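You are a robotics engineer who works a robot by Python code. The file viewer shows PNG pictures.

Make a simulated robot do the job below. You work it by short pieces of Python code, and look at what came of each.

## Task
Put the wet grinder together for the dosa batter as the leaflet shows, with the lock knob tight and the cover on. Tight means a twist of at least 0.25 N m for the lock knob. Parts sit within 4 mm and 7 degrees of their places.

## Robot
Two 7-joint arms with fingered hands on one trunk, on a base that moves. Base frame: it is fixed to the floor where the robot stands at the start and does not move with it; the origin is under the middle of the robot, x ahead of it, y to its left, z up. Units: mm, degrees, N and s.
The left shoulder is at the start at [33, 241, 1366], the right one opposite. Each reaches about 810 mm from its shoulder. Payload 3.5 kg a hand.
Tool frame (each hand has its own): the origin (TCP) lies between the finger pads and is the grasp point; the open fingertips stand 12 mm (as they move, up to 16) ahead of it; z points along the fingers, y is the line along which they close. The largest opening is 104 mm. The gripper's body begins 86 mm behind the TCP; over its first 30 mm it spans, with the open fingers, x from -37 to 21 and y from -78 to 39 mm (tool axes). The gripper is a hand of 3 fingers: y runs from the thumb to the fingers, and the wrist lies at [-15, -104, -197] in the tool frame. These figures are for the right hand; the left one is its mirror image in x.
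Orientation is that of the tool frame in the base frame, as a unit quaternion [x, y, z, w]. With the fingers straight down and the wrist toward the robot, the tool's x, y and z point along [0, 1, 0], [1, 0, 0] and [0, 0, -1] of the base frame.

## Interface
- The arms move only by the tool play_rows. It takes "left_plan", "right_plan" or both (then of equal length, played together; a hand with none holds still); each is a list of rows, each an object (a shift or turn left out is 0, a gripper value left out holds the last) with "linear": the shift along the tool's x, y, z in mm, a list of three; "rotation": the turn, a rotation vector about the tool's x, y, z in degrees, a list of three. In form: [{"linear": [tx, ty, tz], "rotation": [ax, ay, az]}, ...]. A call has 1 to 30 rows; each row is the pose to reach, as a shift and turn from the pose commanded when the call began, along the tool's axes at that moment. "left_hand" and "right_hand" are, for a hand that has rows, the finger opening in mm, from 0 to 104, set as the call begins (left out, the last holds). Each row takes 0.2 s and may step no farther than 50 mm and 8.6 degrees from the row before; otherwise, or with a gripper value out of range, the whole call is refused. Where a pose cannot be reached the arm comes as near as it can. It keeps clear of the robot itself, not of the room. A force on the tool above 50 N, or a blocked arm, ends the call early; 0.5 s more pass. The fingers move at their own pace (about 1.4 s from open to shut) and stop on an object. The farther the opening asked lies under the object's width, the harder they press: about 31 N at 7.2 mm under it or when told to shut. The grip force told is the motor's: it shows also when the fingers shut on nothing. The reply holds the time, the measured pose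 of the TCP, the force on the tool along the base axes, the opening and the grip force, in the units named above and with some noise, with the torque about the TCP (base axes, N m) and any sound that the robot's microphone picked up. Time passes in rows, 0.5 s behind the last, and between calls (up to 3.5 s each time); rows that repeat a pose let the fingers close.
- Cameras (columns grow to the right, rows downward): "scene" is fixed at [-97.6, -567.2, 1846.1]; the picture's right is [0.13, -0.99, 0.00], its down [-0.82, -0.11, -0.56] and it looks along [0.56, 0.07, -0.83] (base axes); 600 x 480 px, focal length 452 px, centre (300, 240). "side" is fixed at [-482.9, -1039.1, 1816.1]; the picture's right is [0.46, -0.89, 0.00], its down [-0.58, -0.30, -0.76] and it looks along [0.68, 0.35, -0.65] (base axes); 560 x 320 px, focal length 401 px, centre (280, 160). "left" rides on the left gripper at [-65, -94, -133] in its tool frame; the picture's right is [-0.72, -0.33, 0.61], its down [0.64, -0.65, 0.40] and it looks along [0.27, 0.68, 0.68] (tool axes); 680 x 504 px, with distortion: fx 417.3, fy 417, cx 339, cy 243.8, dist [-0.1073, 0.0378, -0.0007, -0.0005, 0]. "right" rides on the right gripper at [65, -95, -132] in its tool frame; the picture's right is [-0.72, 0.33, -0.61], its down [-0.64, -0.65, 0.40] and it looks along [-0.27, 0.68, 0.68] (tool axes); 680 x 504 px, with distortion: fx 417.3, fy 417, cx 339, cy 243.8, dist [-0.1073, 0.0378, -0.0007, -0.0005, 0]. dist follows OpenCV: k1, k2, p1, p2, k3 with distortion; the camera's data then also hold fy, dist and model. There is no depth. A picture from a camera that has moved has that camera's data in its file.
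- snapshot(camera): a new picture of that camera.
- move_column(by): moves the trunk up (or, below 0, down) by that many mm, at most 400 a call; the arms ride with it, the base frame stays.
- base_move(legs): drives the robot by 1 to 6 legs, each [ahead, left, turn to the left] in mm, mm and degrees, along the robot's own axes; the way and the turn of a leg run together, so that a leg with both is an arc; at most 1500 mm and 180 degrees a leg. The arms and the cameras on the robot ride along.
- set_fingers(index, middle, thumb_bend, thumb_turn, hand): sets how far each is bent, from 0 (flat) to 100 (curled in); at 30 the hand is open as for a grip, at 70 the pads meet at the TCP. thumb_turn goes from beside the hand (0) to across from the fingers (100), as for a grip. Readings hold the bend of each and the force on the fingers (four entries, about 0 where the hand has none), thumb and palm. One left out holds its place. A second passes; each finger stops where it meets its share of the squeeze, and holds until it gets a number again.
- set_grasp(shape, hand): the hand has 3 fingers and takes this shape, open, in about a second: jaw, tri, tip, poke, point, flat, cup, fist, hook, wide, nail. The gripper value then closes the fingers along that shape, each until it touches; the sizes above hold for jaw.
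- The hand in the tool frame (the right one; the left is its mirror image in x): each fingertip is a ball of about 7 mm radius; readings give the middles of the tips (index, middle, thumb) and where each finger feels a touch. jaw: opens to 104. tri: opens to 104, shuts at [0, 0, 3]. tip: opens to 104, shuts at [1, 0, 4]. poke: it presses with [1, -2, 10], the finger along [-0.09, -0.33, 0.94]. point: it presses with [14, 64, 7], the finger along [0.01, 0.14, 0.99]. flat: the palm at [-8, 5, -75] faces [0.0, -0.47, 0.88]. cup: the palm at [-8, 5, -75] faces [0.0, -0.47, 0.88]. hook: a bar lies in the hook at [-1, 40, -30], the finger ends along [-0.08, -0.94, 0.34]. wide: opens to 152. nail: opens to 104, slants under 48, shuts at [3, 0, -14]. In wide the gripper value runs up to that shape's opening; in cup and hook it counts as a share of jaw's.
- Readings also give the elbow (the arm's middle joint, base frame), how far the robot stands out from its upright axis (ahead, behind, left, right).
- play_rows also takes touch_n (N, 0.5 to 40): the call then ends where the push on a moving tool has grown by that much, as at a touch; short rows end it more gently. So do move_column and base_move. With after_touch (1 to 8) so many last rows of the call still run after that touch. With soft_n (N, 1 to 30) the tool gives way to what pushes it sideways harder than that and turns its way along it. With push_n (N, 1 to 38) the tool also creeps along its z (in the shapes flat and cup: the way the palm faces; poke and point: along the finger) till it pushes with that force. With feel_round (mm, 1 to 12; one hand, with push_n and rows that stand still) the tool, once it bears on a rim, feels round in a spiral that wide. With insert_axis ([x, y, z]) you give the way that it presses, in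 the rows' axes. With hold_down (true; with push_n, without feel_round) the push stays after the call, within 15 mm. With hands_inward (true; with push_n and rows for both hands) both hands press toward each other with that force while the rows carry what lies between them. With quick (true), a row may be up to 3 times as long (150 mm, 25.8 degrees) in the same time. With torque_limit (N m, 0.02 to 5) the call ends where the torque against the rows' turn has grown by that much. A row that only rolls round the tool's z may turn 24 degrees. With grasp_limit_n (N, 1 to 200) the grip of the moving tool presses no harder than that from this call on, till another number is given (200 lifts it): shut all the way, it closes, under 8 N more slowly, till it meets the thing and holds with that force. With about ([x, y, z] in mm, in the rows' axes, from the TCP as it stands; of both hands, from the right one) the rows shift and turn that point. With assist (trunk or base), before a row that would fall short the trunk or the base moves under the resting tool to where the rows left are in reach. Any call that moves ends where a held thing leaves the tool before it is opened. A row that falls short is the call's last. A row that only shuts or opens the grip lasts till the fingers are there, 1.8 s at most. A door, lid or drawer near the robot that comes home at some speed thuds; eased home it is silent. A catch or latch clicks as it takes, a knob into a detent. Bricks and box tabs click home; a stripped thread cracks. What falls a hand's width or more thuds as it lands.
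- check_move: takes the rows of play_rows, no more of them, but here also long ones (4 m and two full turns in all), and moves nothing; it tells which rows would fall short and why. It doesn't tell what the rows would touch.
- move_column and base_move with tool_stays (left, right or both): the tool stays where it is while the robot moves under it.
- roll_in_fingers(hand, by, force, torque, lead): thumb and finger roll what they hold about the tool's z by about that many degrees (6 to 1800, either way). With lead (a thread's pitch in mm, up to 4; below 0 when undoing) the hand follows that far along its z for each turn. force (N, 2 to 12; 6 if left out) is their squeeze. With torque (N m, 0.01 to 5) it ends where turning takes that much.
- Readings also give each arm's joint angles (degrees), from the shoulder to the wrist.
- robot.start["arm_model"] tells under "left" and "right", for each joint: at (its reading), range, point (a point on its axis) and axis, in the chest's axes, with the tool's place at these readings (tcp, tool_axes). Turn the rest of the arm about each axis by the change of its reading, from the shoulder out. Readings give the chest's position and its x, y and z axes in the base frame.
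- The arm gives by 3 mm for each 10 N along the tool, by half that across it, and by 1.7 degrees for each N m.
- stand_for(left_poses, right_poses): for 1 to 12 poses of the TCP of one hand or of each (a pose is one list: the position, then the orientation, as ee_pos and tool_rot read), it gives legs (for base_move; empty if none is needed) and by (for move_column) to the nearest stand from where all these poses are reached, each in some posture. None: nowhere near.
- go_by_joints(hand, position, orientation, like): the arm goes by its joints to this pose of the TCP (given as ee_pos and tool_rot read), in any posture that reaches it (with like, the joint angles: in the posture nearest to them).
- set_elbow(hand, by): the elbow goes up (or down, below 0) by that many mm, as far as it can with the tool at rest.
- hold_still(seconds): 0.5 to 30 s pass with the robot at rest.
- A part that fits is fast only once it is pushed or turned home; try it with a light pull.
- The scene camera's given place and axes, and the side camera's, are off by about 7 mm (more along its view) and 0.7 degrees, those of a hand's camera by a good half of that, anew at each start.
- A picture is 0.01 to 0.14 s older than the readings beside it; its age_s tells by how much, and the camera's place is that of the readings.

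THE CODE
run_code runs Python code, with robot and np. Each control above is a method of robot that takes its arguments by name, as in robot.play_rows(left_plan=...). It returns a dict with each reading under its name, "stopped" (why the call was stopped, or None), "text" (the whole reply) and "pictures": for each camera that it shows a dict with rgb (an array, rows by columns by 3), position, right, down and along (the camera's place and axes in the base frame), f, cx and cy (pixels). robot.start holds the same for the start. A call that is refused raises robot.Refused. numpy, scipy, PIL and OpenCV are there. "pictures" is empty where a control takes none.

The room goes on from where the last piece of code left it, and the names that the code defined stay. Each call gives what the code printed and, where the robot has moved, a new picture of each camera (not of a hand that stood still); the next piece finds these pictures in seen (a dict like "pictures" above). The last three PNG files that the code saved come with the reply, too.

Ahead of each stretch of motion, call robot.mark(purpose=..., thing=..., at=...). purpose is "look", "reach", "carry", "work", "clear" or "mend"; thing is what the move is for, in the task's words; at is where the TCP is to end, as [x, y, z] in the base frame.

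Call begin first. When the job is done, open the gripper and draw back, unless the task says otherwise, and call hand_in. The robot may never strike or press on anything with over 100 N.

Request:
begin()

```text
The code runs in /workdir/runs/start0.
clock: 0.0
left_ee_pos: [530.7, -5.6, 1222.7]
left_tool_rot: [0.707, 0.707, 0.0, 0.0]
left_wrist_force: [0.8, 0.2, 0.8]
left_wrist_torque: [0.0, -0.01, -0.01]
left_gripper_width: 103.4
left_grasp_force: 0.0
left_shape: jaw
left_bend: [30.0, 30.0, 30.0, 97.0]
left_finger forces: [0.0, 0.1, 0.0, 0.0, 0.0, 0.1]
left_fingertips: [[-5.6, 58.4, 2.7], [10.7, 59.3, 3.9], [0.6, -59.5, 1.3]]
left_joint angles: [61.5, -9.2, -35.9, 87.1, 6.4, -110.5, 38.7]
left_elbow: [300.4, 173.9, 1236.5]
right_ee_pos: [144.3, -576.6, 1057.7]
right_tool_rot: [0.707, 0.707, 0.0, 0.0]
right_wrist_force: [0.2, -0.2, 0.5]
right_wrist_torque: [0.01, -0.04, 0.01]
right_gripper_width: 103.6
right_grasp_force: 0.0
right_shape: jaw
right_bend: [30.0, 30.0, 30.0, 97.0]
right_finger forces: [0.1, 0.0, 0.0, 0.0, 0.0, 0.0]
right_fingertips: [[6.2, 57.2, 2.4], [-11.5, 59.3, 4.0], [-0.4, -59.2, 1.4]]
right_joint angles: [-37.6, 24.5, 75.0, 112.9, 75.2, -86.3, -40.5]
right_elbow: [-127.7, -391.1, 1155.9]
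trunk travel left (down, up): [-460.0, 294.0]
robot x, y, heading: [-2.3, 0.1, -0.0]
stands out: [607.0, 240.0, 301.0, 642.0]
chest position: [13.0, 0.2, 1366.1]
chest axes: [[0.9994, 0.0, -0.0351], [0.0, 1.0, 0.0], [0.0351, 0.0, 0.9994]]
at 0 s; pictures: scene, right, left, side
```

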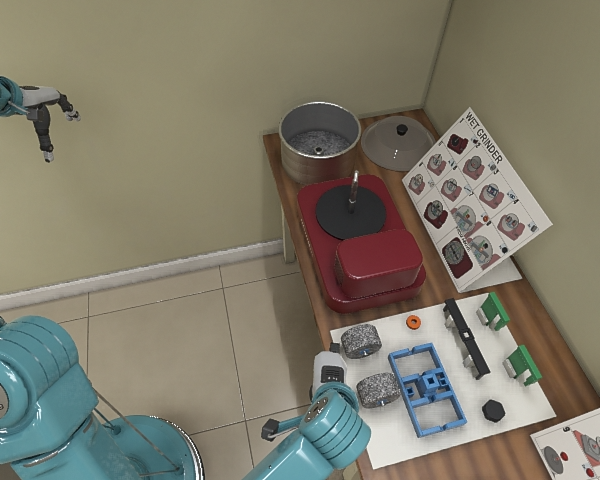

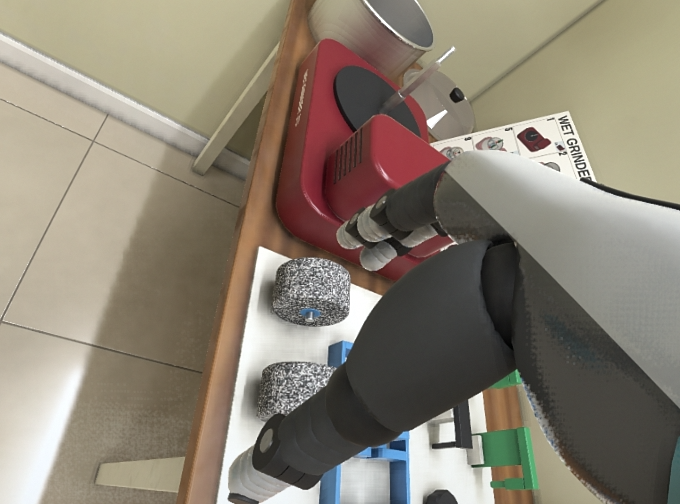

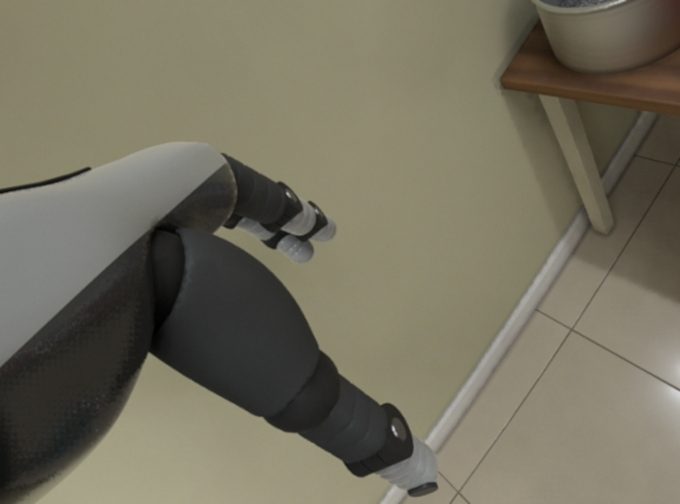

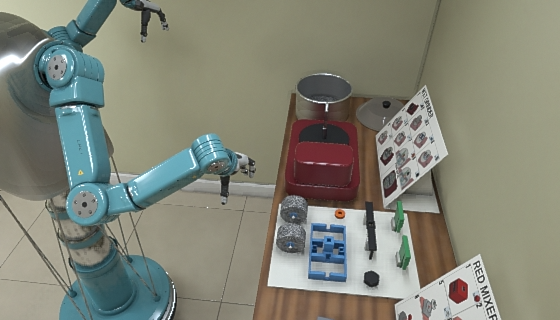

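```python
from PIL import Image
import cv2, os
print(os.getcwd())
print(robot.start.keys())
P=robot.start['pictures']
for k,v in P.items():
    print(k, {a:b for a,b in v.items() if a!='rgb'}, v['rgb'].shape)
def crop(img,box,s,name):
    im=Image.fromarray(img).crop(box); im=im.resize((int(im.width*s),int(im.height*s)),Image.LANCZOS); im.save(name)
crop(P['scene']['rgb'],(390,95,570,305),6,'leaf.png')
crop(P['scene']['rgb'],(300,280,570,480),5,'parts.png')
crop(P['scene']['rgb'],(260,90,460,320),5,'base.png')
print(robot.start['arm_model'])
```

```text
/workdir/runs/start0
dict_keys(['stopped', 'text', 'clock', 'left_ee_pos', 'left_tool_rot', 'left_wrist_force', 'left_wrist_torque', 'left_gripper_width', 'left_grasp_force', 'left_shape', 'left_bend', 'left_finger forces', 'left_fingertips', 'left_joint angles', 'left_elbow', 'right_ee_pos', 'right_tool_rot', 'right_wrist_force', 'right_wrist_torque', 'right_gripper_width', 'right_grasp_force', 'right_shape', 'right_bend', 'right_finger forces', 'right_fingertips', 'right_joint angles', 'right_elbow', 'trunk travel left (down, up)', 'robot x, y, heading', 'stands out', 'chest position', 'chest axes', 'pictures', 'arm_model'])
scene {'position': array([ -97.6, -567.2, 1846.1]), 'right': array([ 0.129 , -0.9917,  0.    ]), 'down': array([-0.8211, -0.1068, -0.5608]), 'along': array([ 0.5561,  0.0723, -0.828 ]), 'f': 452.3, 'cx': 300.0, 'cy': 240.0, 'age_s': 0.114} (480, 600, 3)
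right {'position': array([  49.5, -512.4, 1190.3]), 'right': array([ 0.326 , -0.7192,  0.6137]), 'down': array([-0.6514, -0.6412, -0.4055]), 'along': array([ 0.6851, -0.2676, -0.6776]), 'f': 417.3, 'cx': 339.0, 'cy': 243.8, 'fy': 417.0, 'dist': array([-0.1073,  0.0378, -0.0007, -0.0005,  0.    ]), 'model': 'radial', 'age_s': 0.091} (504, 680, 3)
left {'position': array([ 437.6,  -70.2, 1354.7]), 'right': array([-0.3263, -0.7182, -0.6145]), 'down': array([-0.6525,  0.6416, -0.4032]), 'along': array([ 0.6839,  0.2694, -0.678 ]), 'f': 417.3, 'cx': 339.0, 'cy': 243.8, 'fy': 417.0, 'dist': array([-0.1073,  0.0378, -0.0007, -0.0005,  0.    ]), 'model': 'radial', 'age_s': 0.126} (504, 680, 3)
side {'position': array([ -482.9, -1039.1,  1816.1]), 'right': array([ 0.4575, -0.8892,  0.    ]), 'down': array([-0.5773, -0.297 , -0.7606]), 'along': array([ 0.6763,  0.3479, -0.6493]), 'f': 400.6, 'cx': 280.0, 'cy': 160.0, 'age_s': 0.111} (320, 560, 3)
{'left': {'at': [61.48, -9.17, -35.87, 87.09, 6.41, -110.46, 38.71], 'range': [[-66.0, 170.0], [-23.0, 147.0], [-147.0, 147.0], [2.0, 144.0], [-164.0, 164.0], [-115.0, 115.0], [-172.0, 172.0]], 'point': [[20.0, 173.5, 0.0], [20.0, 240.5, 0.0], [98.5, 226.1, -42.6], [290.4, 175.8, -120.4], [345.9, 119.9, -69.8], [411.8, 9.0, 68.7], [446.4, 9.0, 25.9]], 'axis': [[0.0, -1.0, 0.0], [0.4774, 0.0, 0.8787], [-0.8675, 0.1594, 0.4713], [-0.3932, -0.7999, -0.4533], [-0.3485, 0.5859, -0.7317], [-0.4857, -0.7805, -0.3936], [-0.6293, -0.0003, 0.7772]], 'slides': [False, False, False, False, False, False, False], 'tcp': [523.1, -6.0, -124.8], 'tool_axes': [[-0.0003, 1.0, 0.0001], [0.9994, 0.0003, 0.0348], [0.0348, 0.0002, -0.9994]]}, 'right': {'at': [-37.63, 24.53, 75.01, 112.92, 75.17, -86.3, -40.47], 'range': [[-66.0, 170.0], [-23.0, 147.0], [-147.0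, 147.0], [2.0, 144.0], [-164.0, 164.0], [-115.0, 115.0], [-172.0, 172.0]], 'point': [[20.0, -173.5, 0.0], [20.0, -240.5, 0.0], [-30.3, -278.1, -65.2], [-134.6, -391.0, -212.7], [-88.1, -469.5, -191.9], [31.3, -592.1, -110.9], [65.9, -592.1, -153.7]], 'axis': [[0.0, -1.0, 0.0], [-0.792, 0.0, 0.6105], [-0.5554, -0.4152, -0.7205], [-0.6995, -0.2353, 0.6748], [0.6305, -0.6477, 0.4278], [-0.5043, -0.7607, -0.4086], [0.6295, 0.0001, -0.777]], 'slides': [False, False, False, False, False, False, False], 'tcp': [142.6, -577.0, -304.4], 'tool_axes': [[0.0, 1.0, 0.0001], [0.9994, 0.0, 0.0352], [0.0352, 0.0001, -0.9994]]}}
at 0 s; pictures: leaf.png, parts.png, base.png
```

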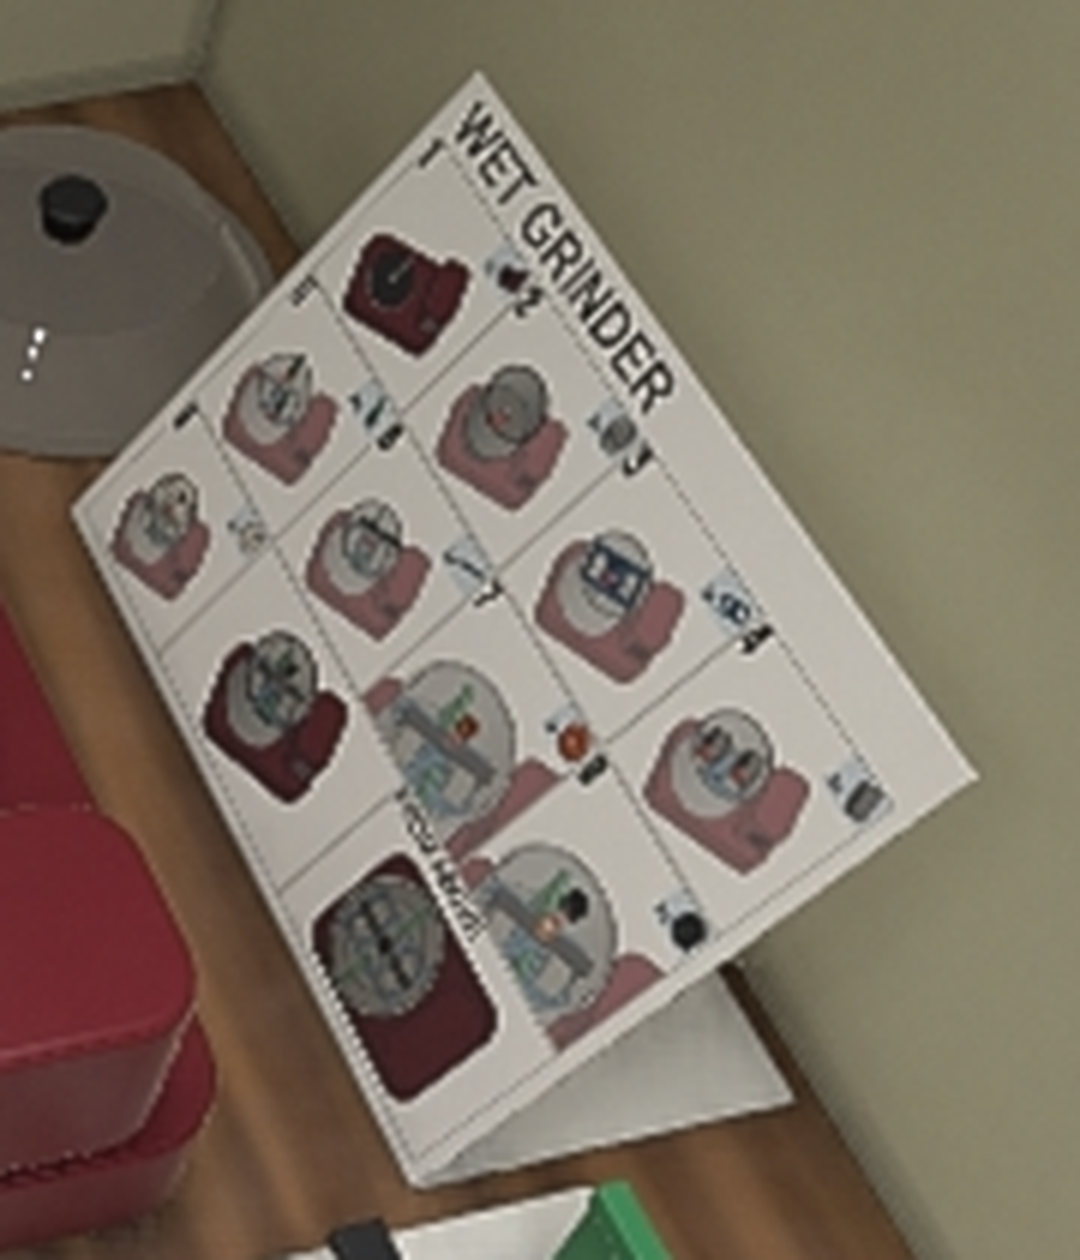

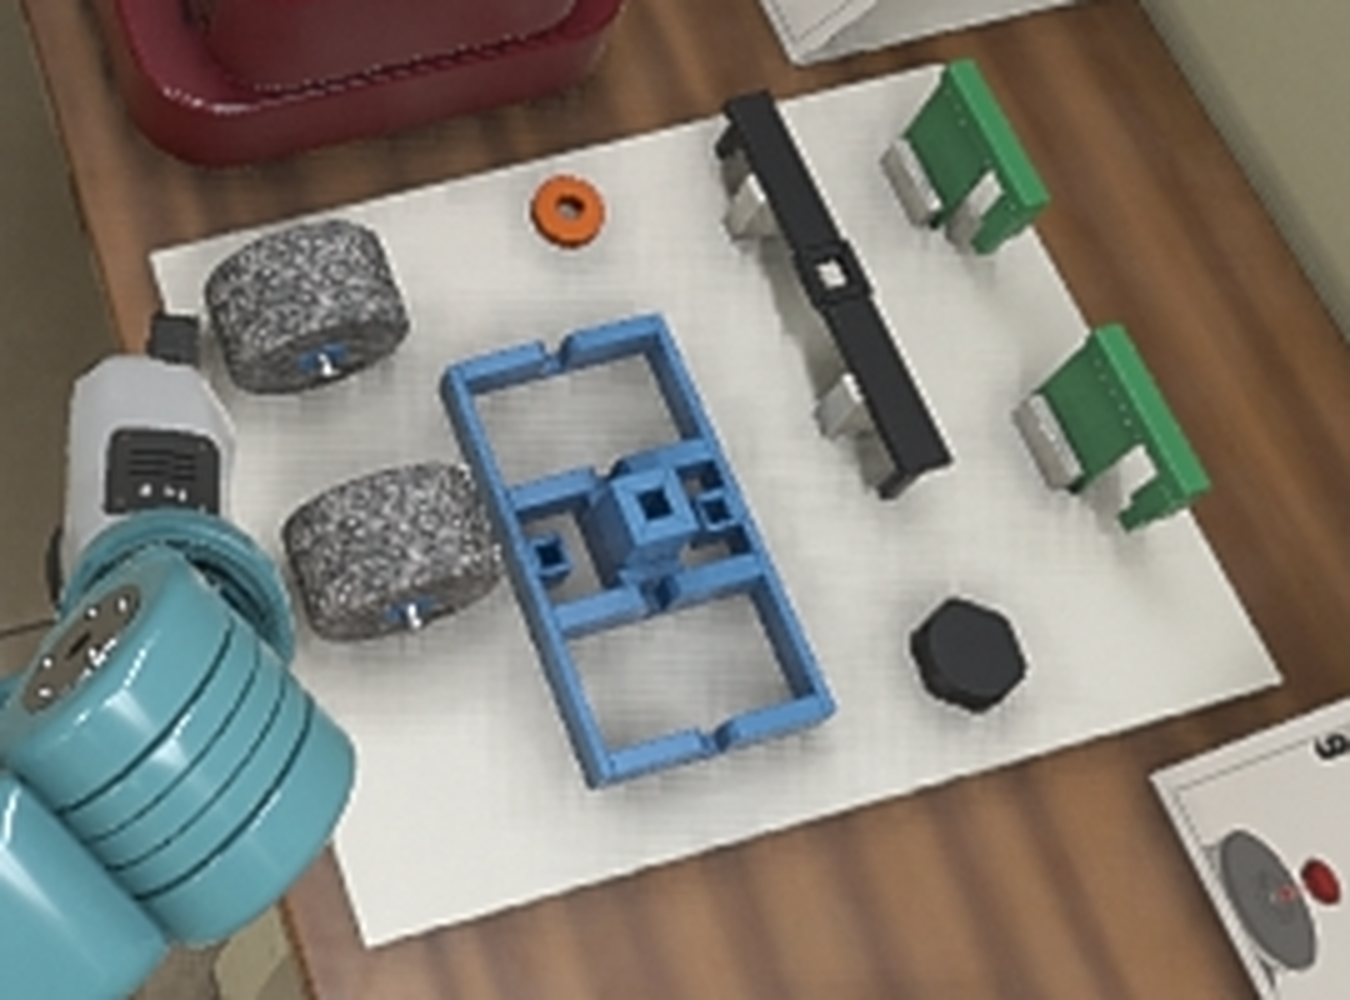

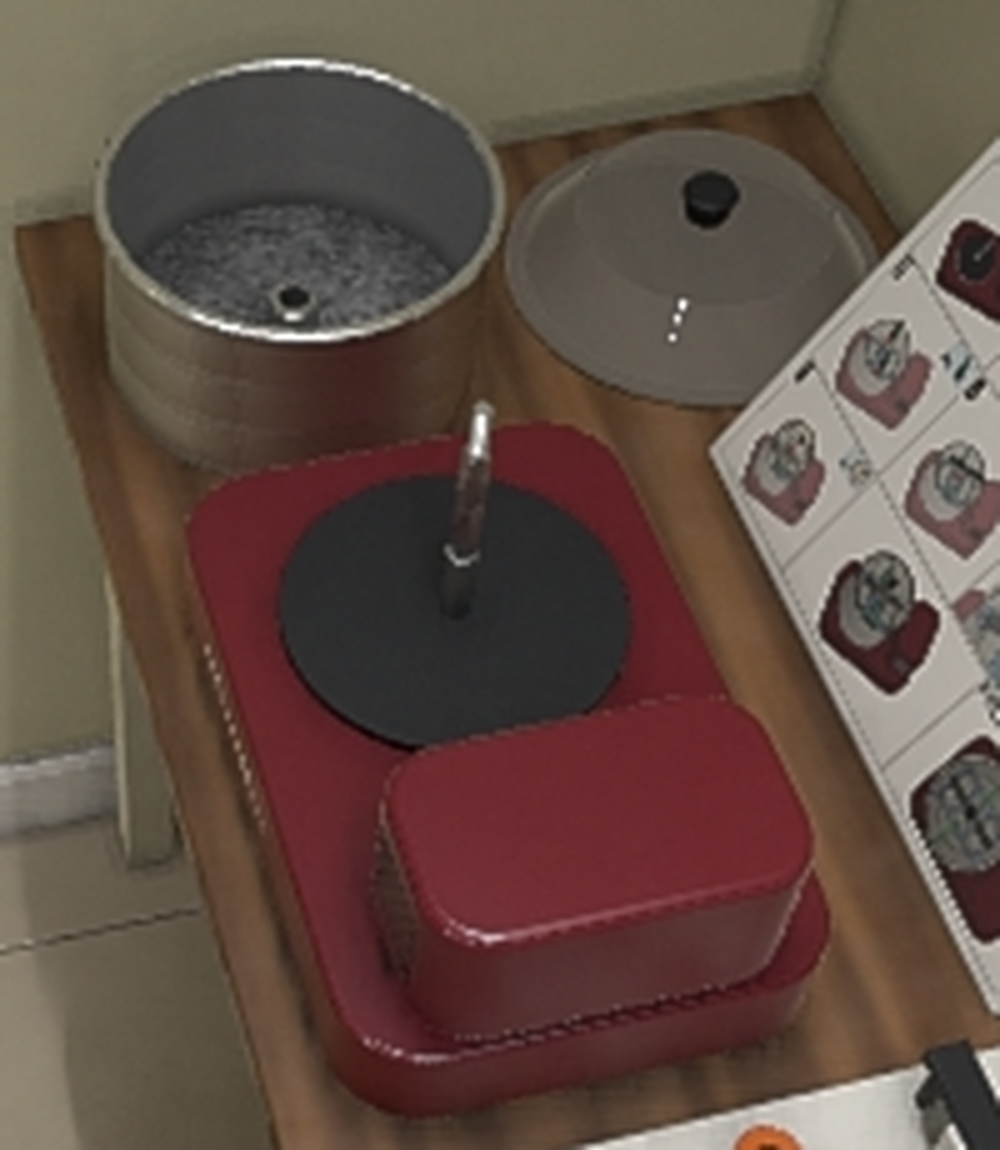

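```python
from scipy.spatial.transform import Rotation as R
np.set_printoptions(precision=1,suppress=True)
def snap(cam,n=1):
    ims=[];p=None
    for i in range(n):
        r=robot.snapshot(camera=cam); p=r['pictures'][cam]; ims.append(p['rgb'].astype(float))
    p=dict(p); p['rgb']=np.clip(np.mean(ims,0)+.5,0,255).astype(np.uint8); return p
S0=snap('scene',8); D0=snap('side',8); R0=snap('right',6); L0=snap('left',3)
def rect(img,quad,w,h,name):
    M=cv2.getPerspectiveTransform(np.float32(quad),np.float32([[0,0],[w,0],[w,h],[0,h]]))
    o=cv2.warpPerspective(img,M,(w,h),flags=cv2.INTER_LANCZOS4); Image.fromarray(o).save(name); return o
q=np.array([[476,70],[978,775],[415,1188],[72,510]])/6+[390,95]-.5
rect(S0['rgb'],q,1400,1100,'leaf.png')
crop(D0['rgb'],(260,60,470,320),5,'side.png')
crop(R0['rgb'],(220,0,620,504),2.5,'r.png')
```

```text
at 0 s; pictures: leaf.png, side.png, r.png
```

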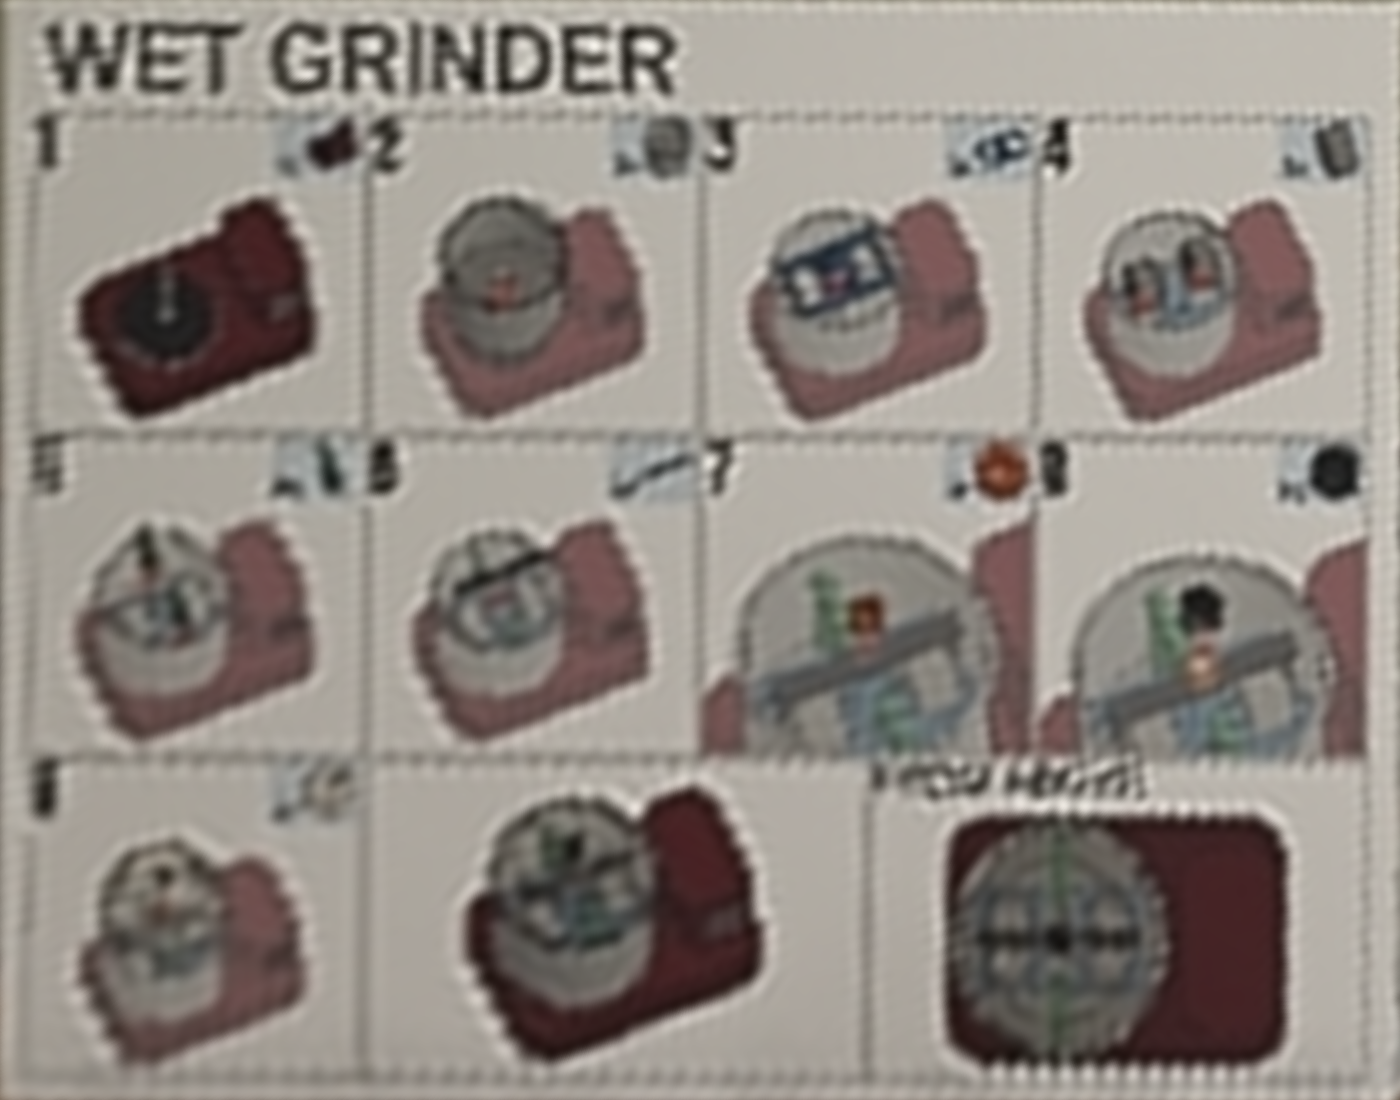

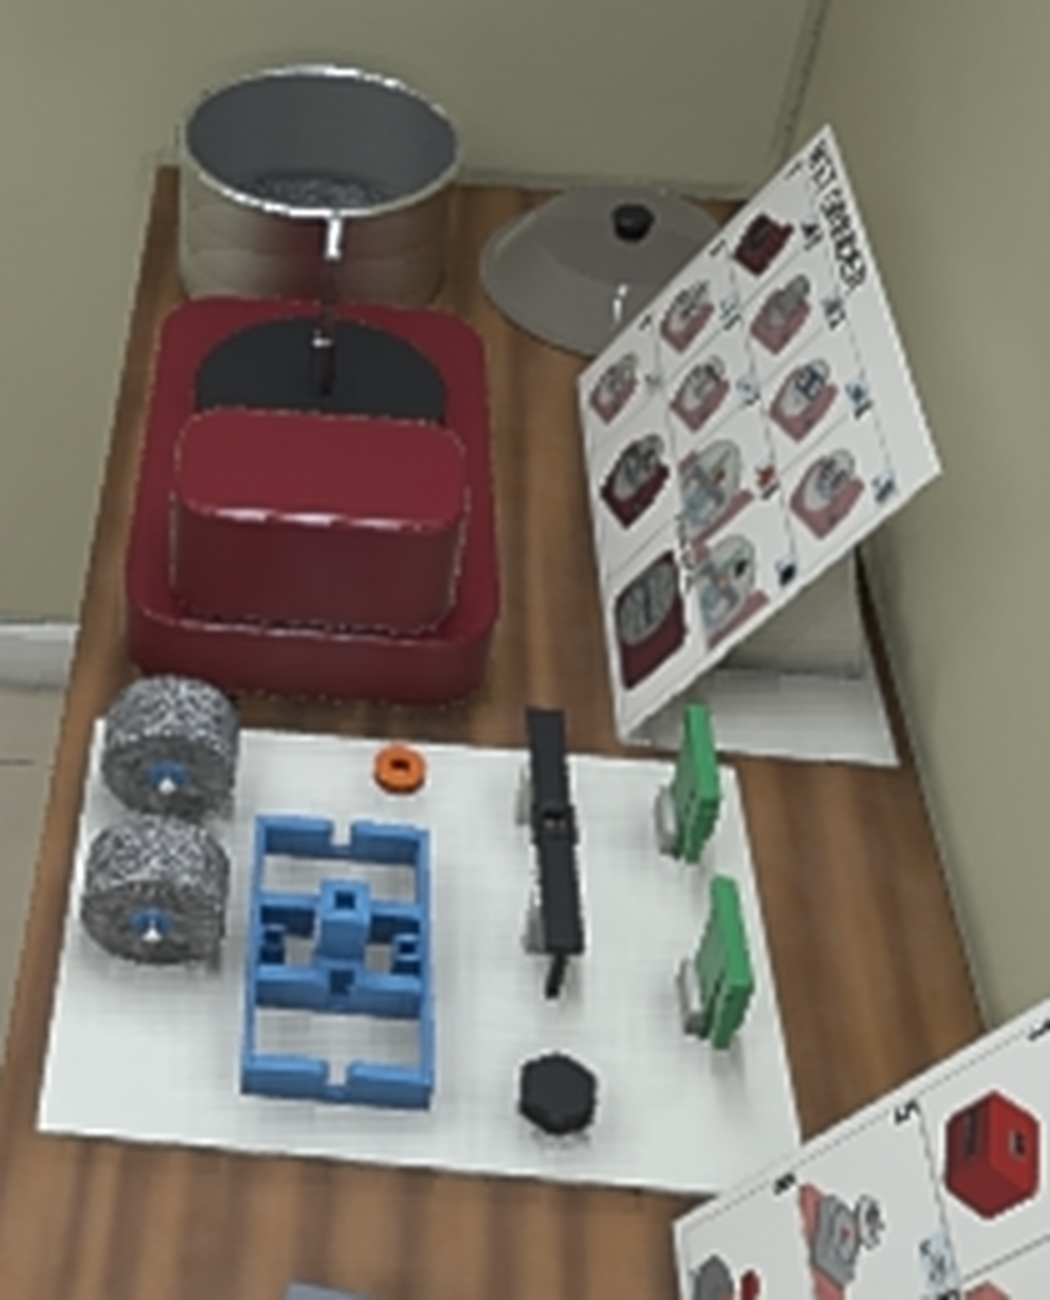

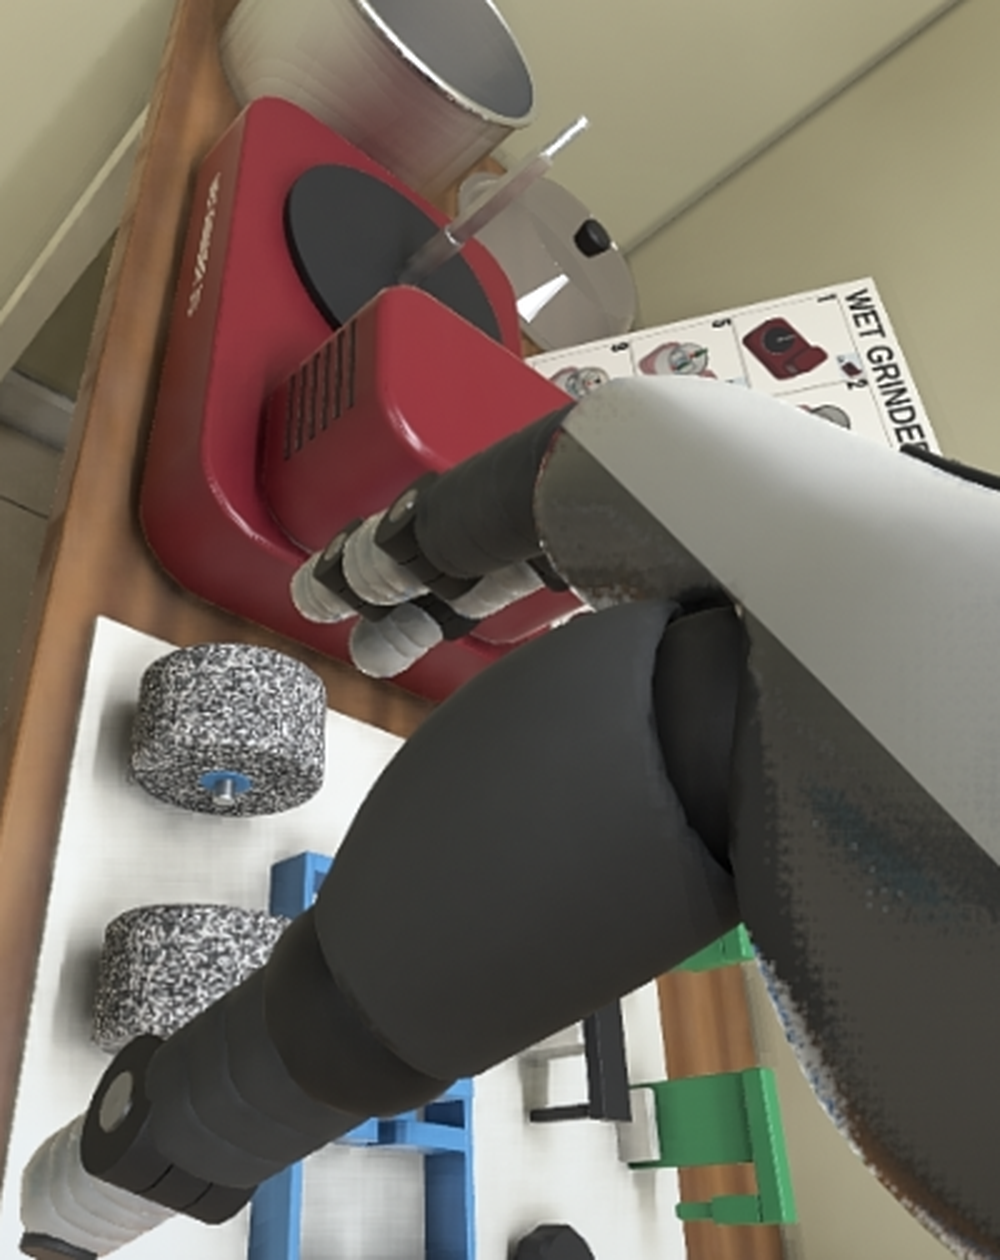

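```python
def ray(p,u,v):
    if 'dist' in p:
        K=np.array([[p['f'],0,p['cx']],[0,p['fy'],p['cy']],[0,0,1]])
        x,y=cv2.undistortPointsIter(np.array([[[u,v]]],float),K,np.array(p['dist']),None,None,(3,50,1e-9))[0,0]
    else: x,y=(u-p['cx'])/p['f'],(v-p['cy'])/p['f']
    d=x*np.array(p['right'])+y*np.array(p['down'])+np.array(p['along']); return np.array(p['position']),d/np.linalg.norm(d)
def proj(p,X):
    X=np.atleast_2d(X)-p['position']; z=X@p['along']; x=X@p['right']/z; y=X@p['down']/z
    if 'dist' in p:
        k1,k2,p1,p2,k3=p['dist']; r2=x*x+y*y; f=1+k1*r2+k2*r2*r2+k3*r2**3
        x,y=x*f+2*p1*x*y+p2*(r2+2*x*x), y*f+p1*(r2+2*y*y)+2*p2*x*y
        return np.c_[p['f']*x+p['cx'],p['fy']*y+p['cy']]
    return np.c_[p['f']*x+p['cx'],p['f']*y+p['cy']]
def tri(*obs):
    A=np.zeros((3,3));b=np.zeros(3)
    for p,u,v in obs:
        o,d=ray(p,u,v); M=np.eye(3)-np.outer(d,d); A+=M;b+=M@o
    X=np.linalg.solve(A,b)
    return X,np.array([proj(p,X)[0]-[u,v] for p,u,v in obs]).ravel()
def onz(p,u,v,z):
    o,d=ray(p,u,v); return o+d*(z-o[2])/d[2]
sp=lambda x,y:(S0,300+x/5,280+y/5)
sb=lambda x,y:(S0,260+x/5,90+y/5)
sl=lambda x,y:(S0,390+x/6,95+y/6)
sd=lambda x,y:(D0,260+x/5,60+y/5)
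rr=lambda x,y:(R0,220+x/2.5,y/2.5)
pts={
'mat1':[sp(150,255),sd(95,718),rr(99,617)],
'mat2':[sp(368,947),sd(38,1128)],
'mat3':[sp(945,64),sd(735,768)],
'washer':[sp(569,207),sd(400,765)],
'shafttop':[sb(484,408),sd(335,215),rr(585,121)],
'shaftstep':[sb(462,553),sd(322,343),rr(452,238)],
'shaftbase':[sb(455,606),sd(322,388)],
'coverknob':[sb(713,190),sd(631,215),rr(600,234)],
'hub':[sp(653,503),sd(345,899)],
'knob':[sp(972,652),sd(558,1088)],
'barc':[sp(832,272),sd(555,822)],
'leafTL':[sl(476,70),sd(828,124),rr(872,278)],
'leafTR':[sl(978,775),sd(942,471)],
'leafBR':[sl(415,1188),sd(620,742)],
'leafBL':[sl(72,510),sd(578,378)],
'axle1':[sp(326,368),sd(166,786),rr(224,797)],
'axle2':[sp(413,620),sd(151,936)],
'tabFL':[sb(14,226),sd(157,168)],
}
for k,o in pts.items(): print(k,*tri(*o))
```

```text
mat1 [ 364.8 -586.4  784.9] [ 1.4 -4.3 -3.2  2.3  3.8  2.2]
mat2 [  61.5 -709.   796.5] [ 3.4 -3.5 -3.2  1.5]
mat3 [ 522.4 -996.6  787.6] [ 3.2 -3.2 -2.9  2.1]
washer [ 407.5 -796.1  803.2] [ 3.4 -3.4 -3.   1.9]
shafttop [ 704.7 -612.  1008.1] [ 2.1 -4.8 -2.6  3.3  2.1  0.1]
shaftstep [ 699.7 -611.8  897.5] [ 1.9 -4.1 -2.6  2.6  1.8  0.9]
shaftbase [ 688.6 -616.8  865.2] [ 3.7 -3.9 -3.1  2.2]
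coverknob [1068.  -758.1  845.7] [ 2.4 -4.2 -2.6  2.7  0.6  0.3]
hub [ 243.9 -818.3  859.5] [ 3.5 -3.5 -3.1  1.8]
knob [ 211.  -967.2  812. ] [ 3.2 -3.2 -3.   1.8]
barc [ 370.1 -909.4  845. ] [ 3.5 -3.5 -3.1  2. ]
leafTL [ 968.3 -908.5 1028.4] [ 3.6 -4.8 -2.9  2.9  0.1  0.4]
leafTR [  575.8 -1059.4  1033.1] [ 4.  -4.  -3.1  2.7]
leafBR [ 513.7 -919.9  784. ] [ 3.2 -3.2 -2.8  2. ]
leafBL [ 895.  -770.4  787.6] [ 3.4 -3.9 -3.   2.4]
axle1 [ 303.8 -672.3  820.1] [ 1.1 -4.5 -2.9  2.4  3.4  2.2]
axle2 [ 187.4 -718.9  831.8] [ 3.2 -3.2 -2.9  1.5]
tabFL [1036.2 -304.6  788.4] [ 3.3 -3.7 -2.8  2. ]
at 0 s; pictures: none, as the robot has not moved
```

```python
from PIL import ImageDraw
def view(p,box,s,name=None,pts=None,lines=None,grid=0,gain=1):
    x0,y0,x1,y1=box
    im=Image.fromarray(np.clip(p['rgb']*float(gain),0,255).astype(np.uint8)).crop(box).resize((int((x1-x0)*s),int((y1-y0)*s)),Image.BICUBIC)
    d=ImageDraw.Draw(im)
    T=lambda uv:[((a-x0+.5)*s,(b-y0+.5)*s) for a,b in uv]
    if grid:
        for x in range((x0//grid+1)*grid,x1,grid):
            X=(x-x0+.5)*s; d.line([(X,0),(X,8)],fill=(255,255,0)); d.text((X+2,8),str(x),fill=(255,255,0))
        for y in range((y0//grid+1)*grid,y1,grid):
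            Y=(y-y0+.5)*s; d.line([(0,Y),(8,Y)],fill=(255,255,0)); d.text((10,Y-5),str(y),fill=(255,255,0))
    if pts is not None:
        for a,b in T(proj(p,np.array(pts,float))): d.line([(a-5,b),(a+5,b)],fill=(255,0,255)); d.line([(a,b-5),(a,b+5)],fill=(255,0,255))
    if lines is not None:
        for L in lines: d.line(T(proj(p,np.array(L,float))),fill=(0,255,255))
    if name: im.save(name)
    return im
def sheet(ims,name,cols=None):
    cols=cols or len(ims); w=max(i.width for i in ims);h=max(i.height for i in ims)
    o=Image.new('RGB',(w*cols,h*((len(ims)+cols-1)//cols)))
    for k,i in enumerate(ims): o.paste(i,(k%cols*w,k//cols*h))
    o.save(name)
def tips(r,h): return np.array(r[h+'_ee_pos'])+R.from_quat(r[h+'_tool_rot']).apply(r[h+'_fingertips'])
st=robot.start
TP=np.r_[tips(st,'left'),tips(st,'right')]
print(TP, proj(S0,TP), proj(D0,TP),proj(R0,TP[3:]),proj(L0,TP[:3]),sep='\n')
sheet([view(S0,(25,95,95,170),8,pts=TP),view(S0,(300,325,370,400),8,pts=TP),view(D0,(120,0,190,75),8,pts=TP),view(D0,(200,145,270,220),8,pts=TP)],'a.png',2)
sheet([view(R0,(200,180,480,504),3,pts=TP[3:]),view(L0,(200,180,480,504),3,pts=TP[:3])],'b.png')
```

```text
[[ 589.1  -11.2 1220. ]
 [ 590.     5.1 1218.8]
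 [ 471.2   -5.  1221.4]
 [ 201.5 -570.4 1055.3]
 [ 203.6 -588.1 1053.7]
 [  85.1 -577.  1056.3]]
[[ 77.4 109.1]
 [ 70.4 108.6]
 [ 49.5 148.6]
 [323.  349.2]
 [332.8 349.6]
 [319.9 416.1]]
[[164.5  31.7]
 [161.3  31.1]
 [140.9  43.2]
 [242.9 175.9]
 [248.8 177.8]
 [221.7 203.5]]
[[355.6 229.8]
 [378.8 250.6]
 [265.2 464.8]]
[[321.1 230.6]
 [299.9 250.8]
 [413.2 470.3]]
at 0 s; pictures: a.png, b.png
```

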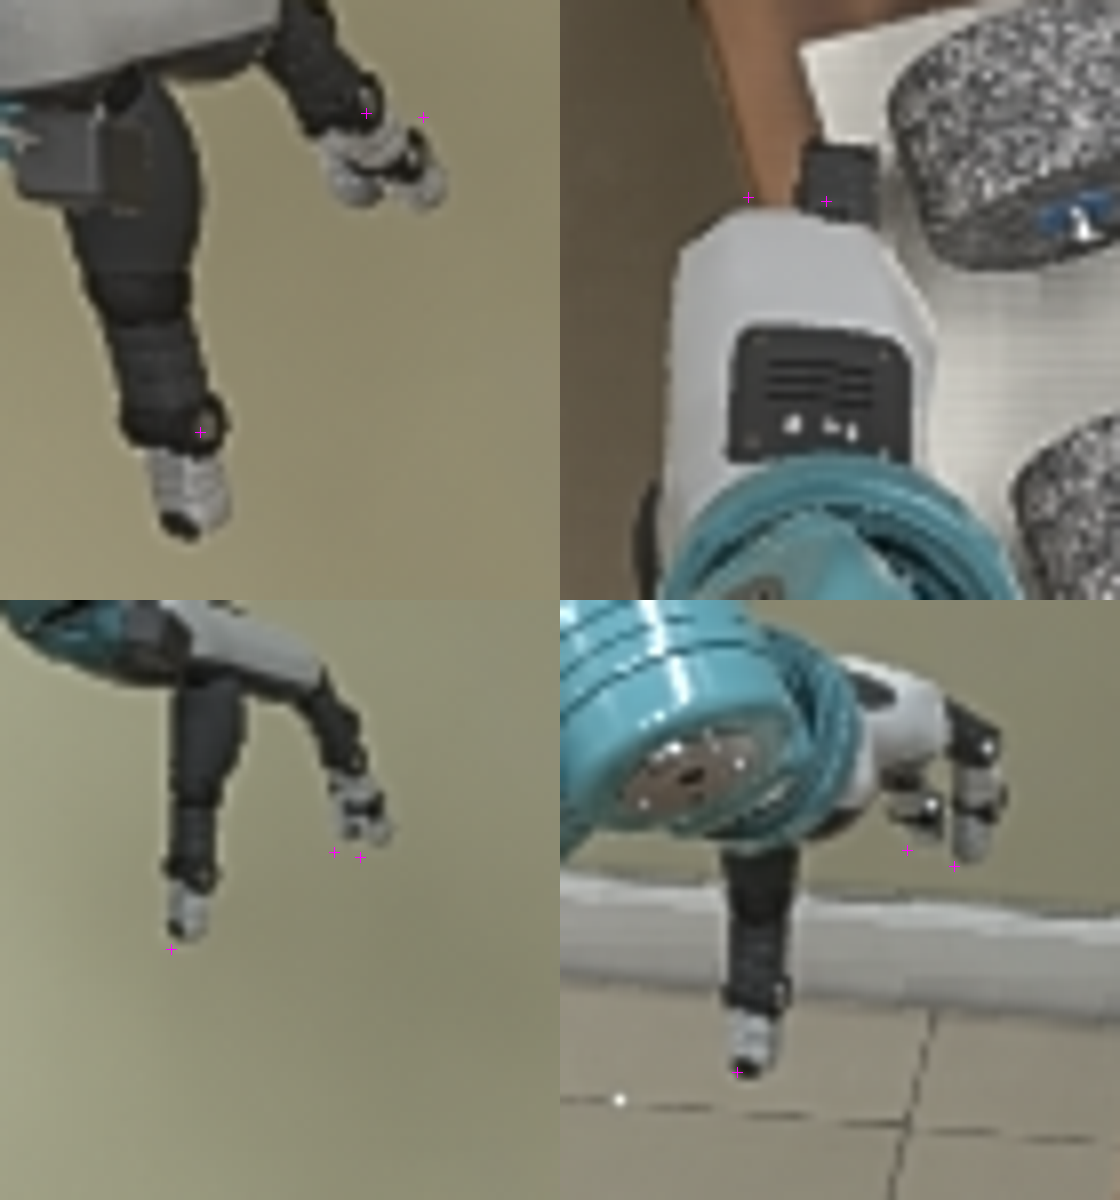

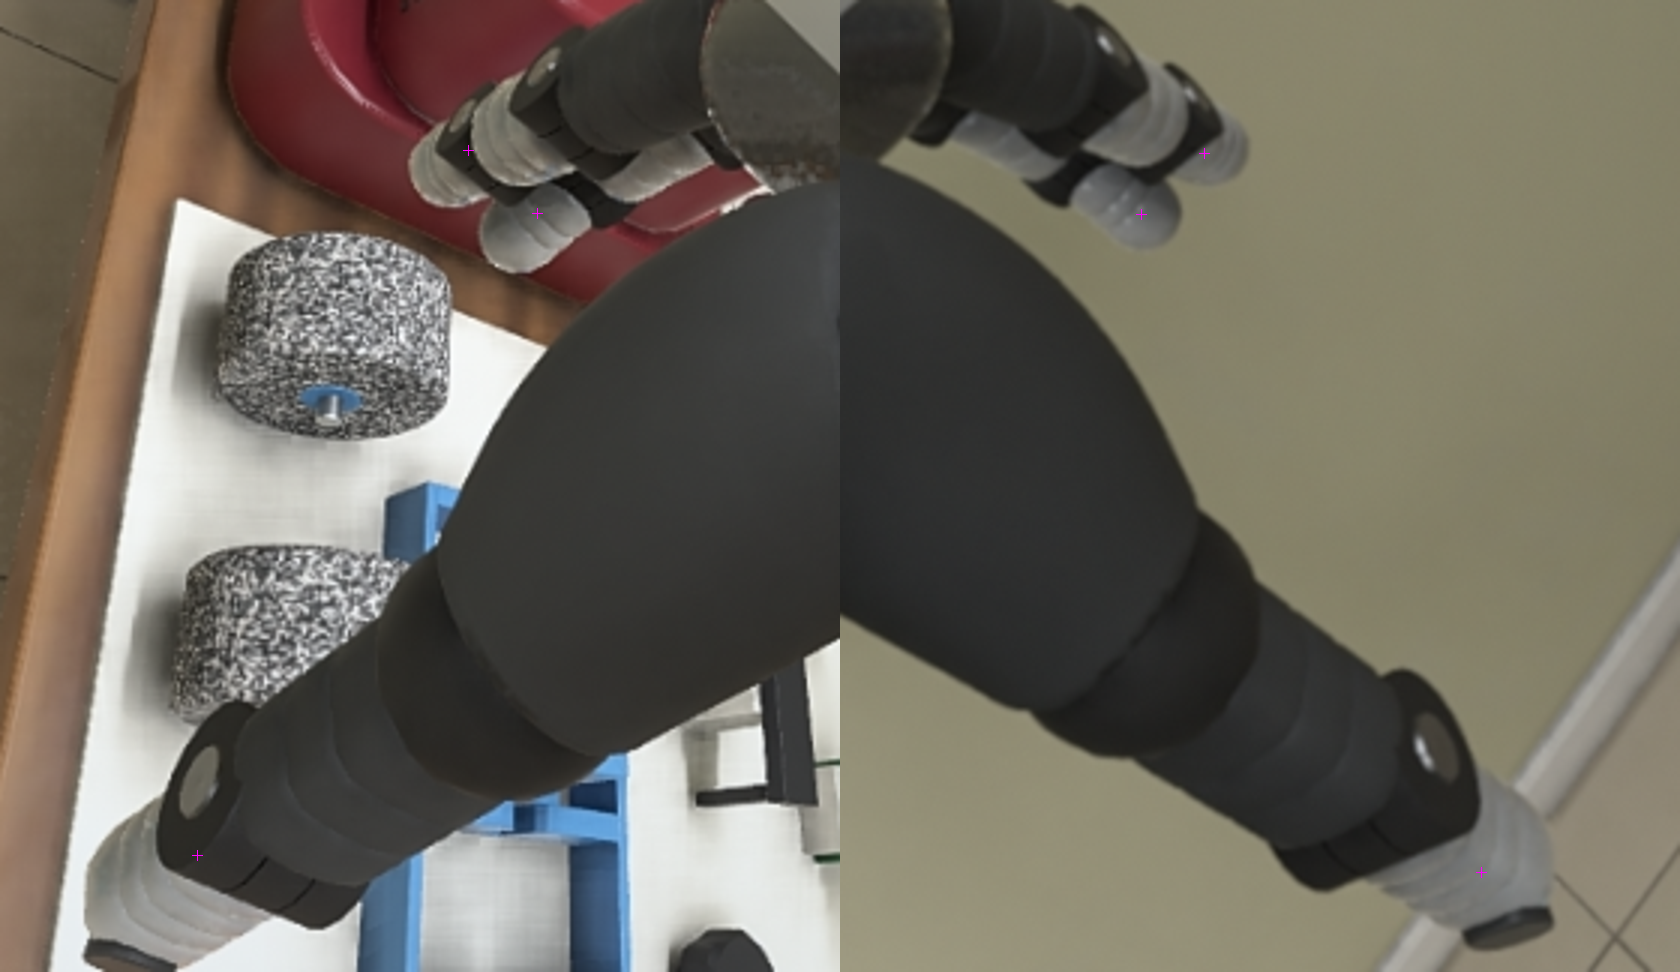

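```python
from scipy.optimize import least_squares
CAL={k:np.zeros(6) for k in ['scene','side','right','left']}
def cal(p,c=None):
    c=CAL[p['cam']] if c is None else c
    q=dict(p); raw=p.get('raw',p); q['raw']=raw
    A=np.c_[raw['right'],raw['down'],raw['along']]
    U_,_,Vt=np.linalg.svd(A); A=U_@Vt
    q['position']=np.array(raw['position'])+A@c[:3]
    B=A@R.from_rotvec(np.radians(c[3:])).as_matrix()
    q['right'],q['down'],q['along']=B.T
    return q
_snap=snap
def snap(cam,n=1):
    p=_snap(cam,n); p['cam']=cam; return p
S0['cam']='scene';D0['cam']='side';R0['cam']='right';L0['cam']='left'
OBS={k:[(p,u-.5,v-.5) for p,u,v in o] for k,o in pts.items()}
del OBS['shaftbase']
ONTABLE={'mat1','mat2','mat3','tabFL'}
KNOWN=[] # (X, pic,u,v,sigma)
f=lambda p,box,s,x,y:(p,box[0]+x/s-.5,box[1]+y/s-.5)
KNOWN+=[(TP[0],*f(S0,(25,95),8,420,187),1),(TP[1],*f(S0,(25,95),8,353,183),1),(TP[2],*f(S0,(25,95),8,195,508),1),
 (TP[0],*f(D0,(120,0),8,376,228),1),(TP[1],*f(D0,(120,0),8,350,222),1),(TP[2],*f(D0,(120,0),8,190,322),1),
 (TP[3],*f(D0,(200,145),8,362,225),1),(TP[4],*f(D0,(200,145),8,410,245),1),(TP[5],*f(D0,(200,145),8,193,455),1),
 (TP[3],*f(R0,(200,180),3,445,172),2),(TP[4],*f(R0,(200,180),3,518,235),2),(TP[5],*f(R0,(200,180),3,152,895),4),
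 (TP[0],*f(L0,(200,180),3,1213-840,149),2),(TP[1],*f(L0,(200,180),3,1145-840,212),2),(TP[2],*f(L0,(200,180),3,1487-840,872),4)]
OBS['tabFL'].append((L0,501.5,79))
SAMEXY=[('shafttop','shaftstep')]
SAMEZ=[('leafTL','leafTR'),('leafBL','leafBR'),('axle1','axle2')]
def bundle(verbose=True):
    global PT,ZT
    names=list(OBS); cams=list(CAL)
    X0=np.array([tri(*[(cal(p),u,v) for p,u,v in OBS[k]])[0] for k in names])
    def res(x):
        C={k:x[6*i:6*i+6] for i,k in enumerate(cams)}; zt=x[24]; X=dict(zip(names,x[25:].reshape(-1,3)))
        cache={}
        def cp(p):
            if id(p) not in cache: cache[id(p)]=cal(p,C[p['cam']])
            return cache[id(p)]
        r=[]
        for k in names:
            for p,u,v in OBS[k]: r+=list((proj(cp(p),X[k])[0]-[u,v])/0.7)
            if k in ONTABLE: r.append((X[k][2]-zt)/.7)
        for Y,p,u,v,s in KNOWN: r+=list((proj(cp(p),Y)[0]-[u,v])/s)
        for a,b in SAMEXY: r+=list((X[a]-X[b])[:2]/.5)
        for a,b in SAMEZ: r.append((X[a]-X[b])[2]/.5)
        for k,(ax,val,s) in FIX.items(): r.append(((zt if k=='zt' else X[k][ax])-val)/s)
        for k in cams: r+=list(C[k]/([7,7,12,.7,.7,.7] if k in('scene','side') else [4,4,5,.45,.45,.45]))
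        return np.array(r)
    s=least_squares(res,np.r_[np.concatenate([CAL[k] for k in cams]),790,X0.ravel()],loss='soft_l1',f_scale=2)
    for i,k in enumerate(cams): CAL[k]=s.x[6*i:6*i+6]
    ZT=s.x[24]; PT=dict(zip(names,s.x[25:].reshape(-1,3)))
    if verbose:
        with np.printoptions(precision=2): print(CAL)
        print('ZT',ZT,'cost',s.cost)
        for k in names: print(k,PT[k],np.array([proj(cal(p),PT[k])[0]-[u,v] for p,u,v in OBS[k]]).ravel())
        print('known',np.array([proj(cal(p),Y)[0]-[u,v] for Y,p,u,v,_ in KNOWN]).ravel())
FIX={}
bundle()
```

```text
{'scene': array([ 0.88, -8.06, -0.37,  0.53,  0.08,  0.12]), 'side': array([-3.1 ,  2.82,  4.22, -0.21, -0.13, -0.3 ]), 'right': array([ 4.43, -3.02,  1.98,  0.15, -0.21, -0.22]), 'left': array([-1.03,  1.14,  0.23,  0.22,  0.03, -0.16])}
ZT 770.4927199093039 cost 6.922705910138526
mat1 [ 380.9 -582.6  770.5] [-0.1 -0.2  0.   0.1 -0.   0.1]
mat2 [  75.7 -704.6  770.5] [ 0.  -0.1 -0.1  0.2]
mat3 [ 543.9 -996.8  770.5] [-0.2 -0.1  0.2  0.2]
washer [ 428.1 -792.8  783.4] [ 0.  -0.  -0.1  0. ]
shafttop [ 716.  -607.6 1005.8] [-0.3  0.2  0.1  0.3  0.1 -0.2]
shaftstep [ 716.  -607.5  892.3] [-0.1 -0.1  0.4 -0.4 -0.   0.3]
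coverknob [1086.2 -753.6  841.7] [-0.2  0.1  0.2 -0.   0.1 -0. ]
hub [ 260.3 -815.8  840.9] [ 0.1 -0.1 -0.1  0.1]
knob [ 226.4 -967.4  794.5] [ 0. -0. -0.  0.]
barc [ 387.9 -908.1  829. ] [ 0.1 -0.1 -0.1  0.1]
leafTL [ 979.8 -904.3 1028.6] [ 0.3  0.  -0.2 -0.  -0.2 -0.1]
leafTR [  589.4 -1057.5  1028.6] [ 0.1 -0.  -0.1 -0. ]
leafBR [ 533.4 -918.1  769.4] [ 0.1  0.1 -0.  -0.2]
leafBL [ 925.6 -765.4  769.4] [-0.  -0.2 -0.   0.4]
axle1 [ 315.5 -670.8  811.9] [ 0.1  0.1  0.4 -0.1 -0.1 -0. ]
axle2 [ 203.2 -714.7  811.9] [ 0.   0.2  0.1 -0.4]
tabFL [1071.  -288.   770.4] [ 0.1  0.2 -0.3 -0.7  0.  -0.1]
known [-0.4  0.   0.9  0.1 -0.3 -0.5  0.1  0.4  0.1  0.5 -0.4  0.  -0.   0.6
 -0.1  0.1 -0.2 -0.6  0.7 -0.1 -0.1 -0.2  1.1 -0.5 -0.9  0.7  0.4 -0.
  0.6 -0.7]
at 0 s; pictures: none, as the robot has not moved
```

```python
e=PT['mat1']-PT['mat2']; print(np.degrees(np.arctan2(e[1],e[0])), np.linalg.norm(e))
e=PT['mat3']-PT['mat1']; print(np.degrees(np.arctan2(e[1],e[0]))+90, np.linalg.norm(e))
TH=21.6
RT=R.from_euler('z',TH,degrees=True)
W=lambda *a: RT.apply(np.array(a[0] if len(a)==1 else a,float))   # table -> base
Tb=lambda X: RT.inv().apply(np.array(X,float))
for k in PT: print(k,Tb(PT[k]))
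def ortho(p,z,u0,u1,v0,v1,s,name=None,grid=20,gain=1,marks=None):
    # picture: right = -u (as the robot sees it when facing the table), down = +v
    p=cal(p)
    us=u1-(np.arange(int((u1-u0)*s))+.5)/s; vs=v0+(np.arange(int((v1-v0)*s))+.5)/s
    U,V=np.meshgrid(us,vs); X=W(np.c_[U.ravel(),V.ravel(),np.full(U.size,z)])
    uv=proj(p,X).astype(np.float32)
    o=cv2.remap(p['rgb'],uv[:,0].reshape(U.shape),uv[:,1].reshape(U.shape),cv2.INTER_CUBIC)
    im=Image.fromarray(np.clip(o*float(gain),0,255).astype(np.uint8)); d=ImageDraw.Draw(im)
    for u in range(int(np.ceil(u0/grid))*grid,int(u1),grid):
        x=(u1-u)*s; d.line([(x,0),(x,8)],fill=(255,0,0)); d.text((x+2,8),str(u),fill=(255,0,0))
        for v in range(int(np.ceil(v0/grid))*grid,int(v1),grid):
            y=(v-v0)*s; d.ellipse([x-1,y-1,x+1,y+1],fill=(255,0,0))
    for v in range(int(np.ceil(v0/grid))*grid,int(v1),grid):
        y=(v-v0)*s; d.text((10,y-5),str(v),fill=(255,0,0))
    for L in (marks or []): d.line([((u1-a[0])*s,(a[1]-v0)*s) for a in L],fill=(0,255,255))
    if name: im.save(name)
    return im
view(S0,(270,92,445,225),8,'a.png',grid=10)
view(D0,(285,65,410,150),10,'b.png',grid=10)
view(R0,(290,0,490,150),7,'c.png',grid=10)
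```

```text
21.786823944602798 328.6626822199457
21.486739982429256 445.0752397628125
mat1 [ 139.7 -681.9  770.5]
mat2 [-189.  -683.   770.5]
mat3 [  138.8 -1127.    770.5]
washer [ 106.2 -894.7  783.4]
shafttop [ 442.1 -828.5 1005.8]
shaftstep [ 442.1 -828.4  892.3]
coverknob [  732.5 -1100.5   841.7]
hub [ -58.3 -854.4  840.9]
knob [-145.6 -982.8  794.5]
barc [  26.4 -987.1  829. ]
leafTL [  578.1 -1201.5  1028.6]
leafTR [  158.7 -1200.3  1028.6]
leafBR [  158.  -1050.    769.4]
leafBL [  578.8 -1052.4   769.4]
axle1 [  46.4 -739.8  811.9]
axle2 [ -74.1 -739.3  811.9]
tabFL [ 889.7 -662.1  770.4]
at 0 s; pictures: a.png, b.png, c.png
```

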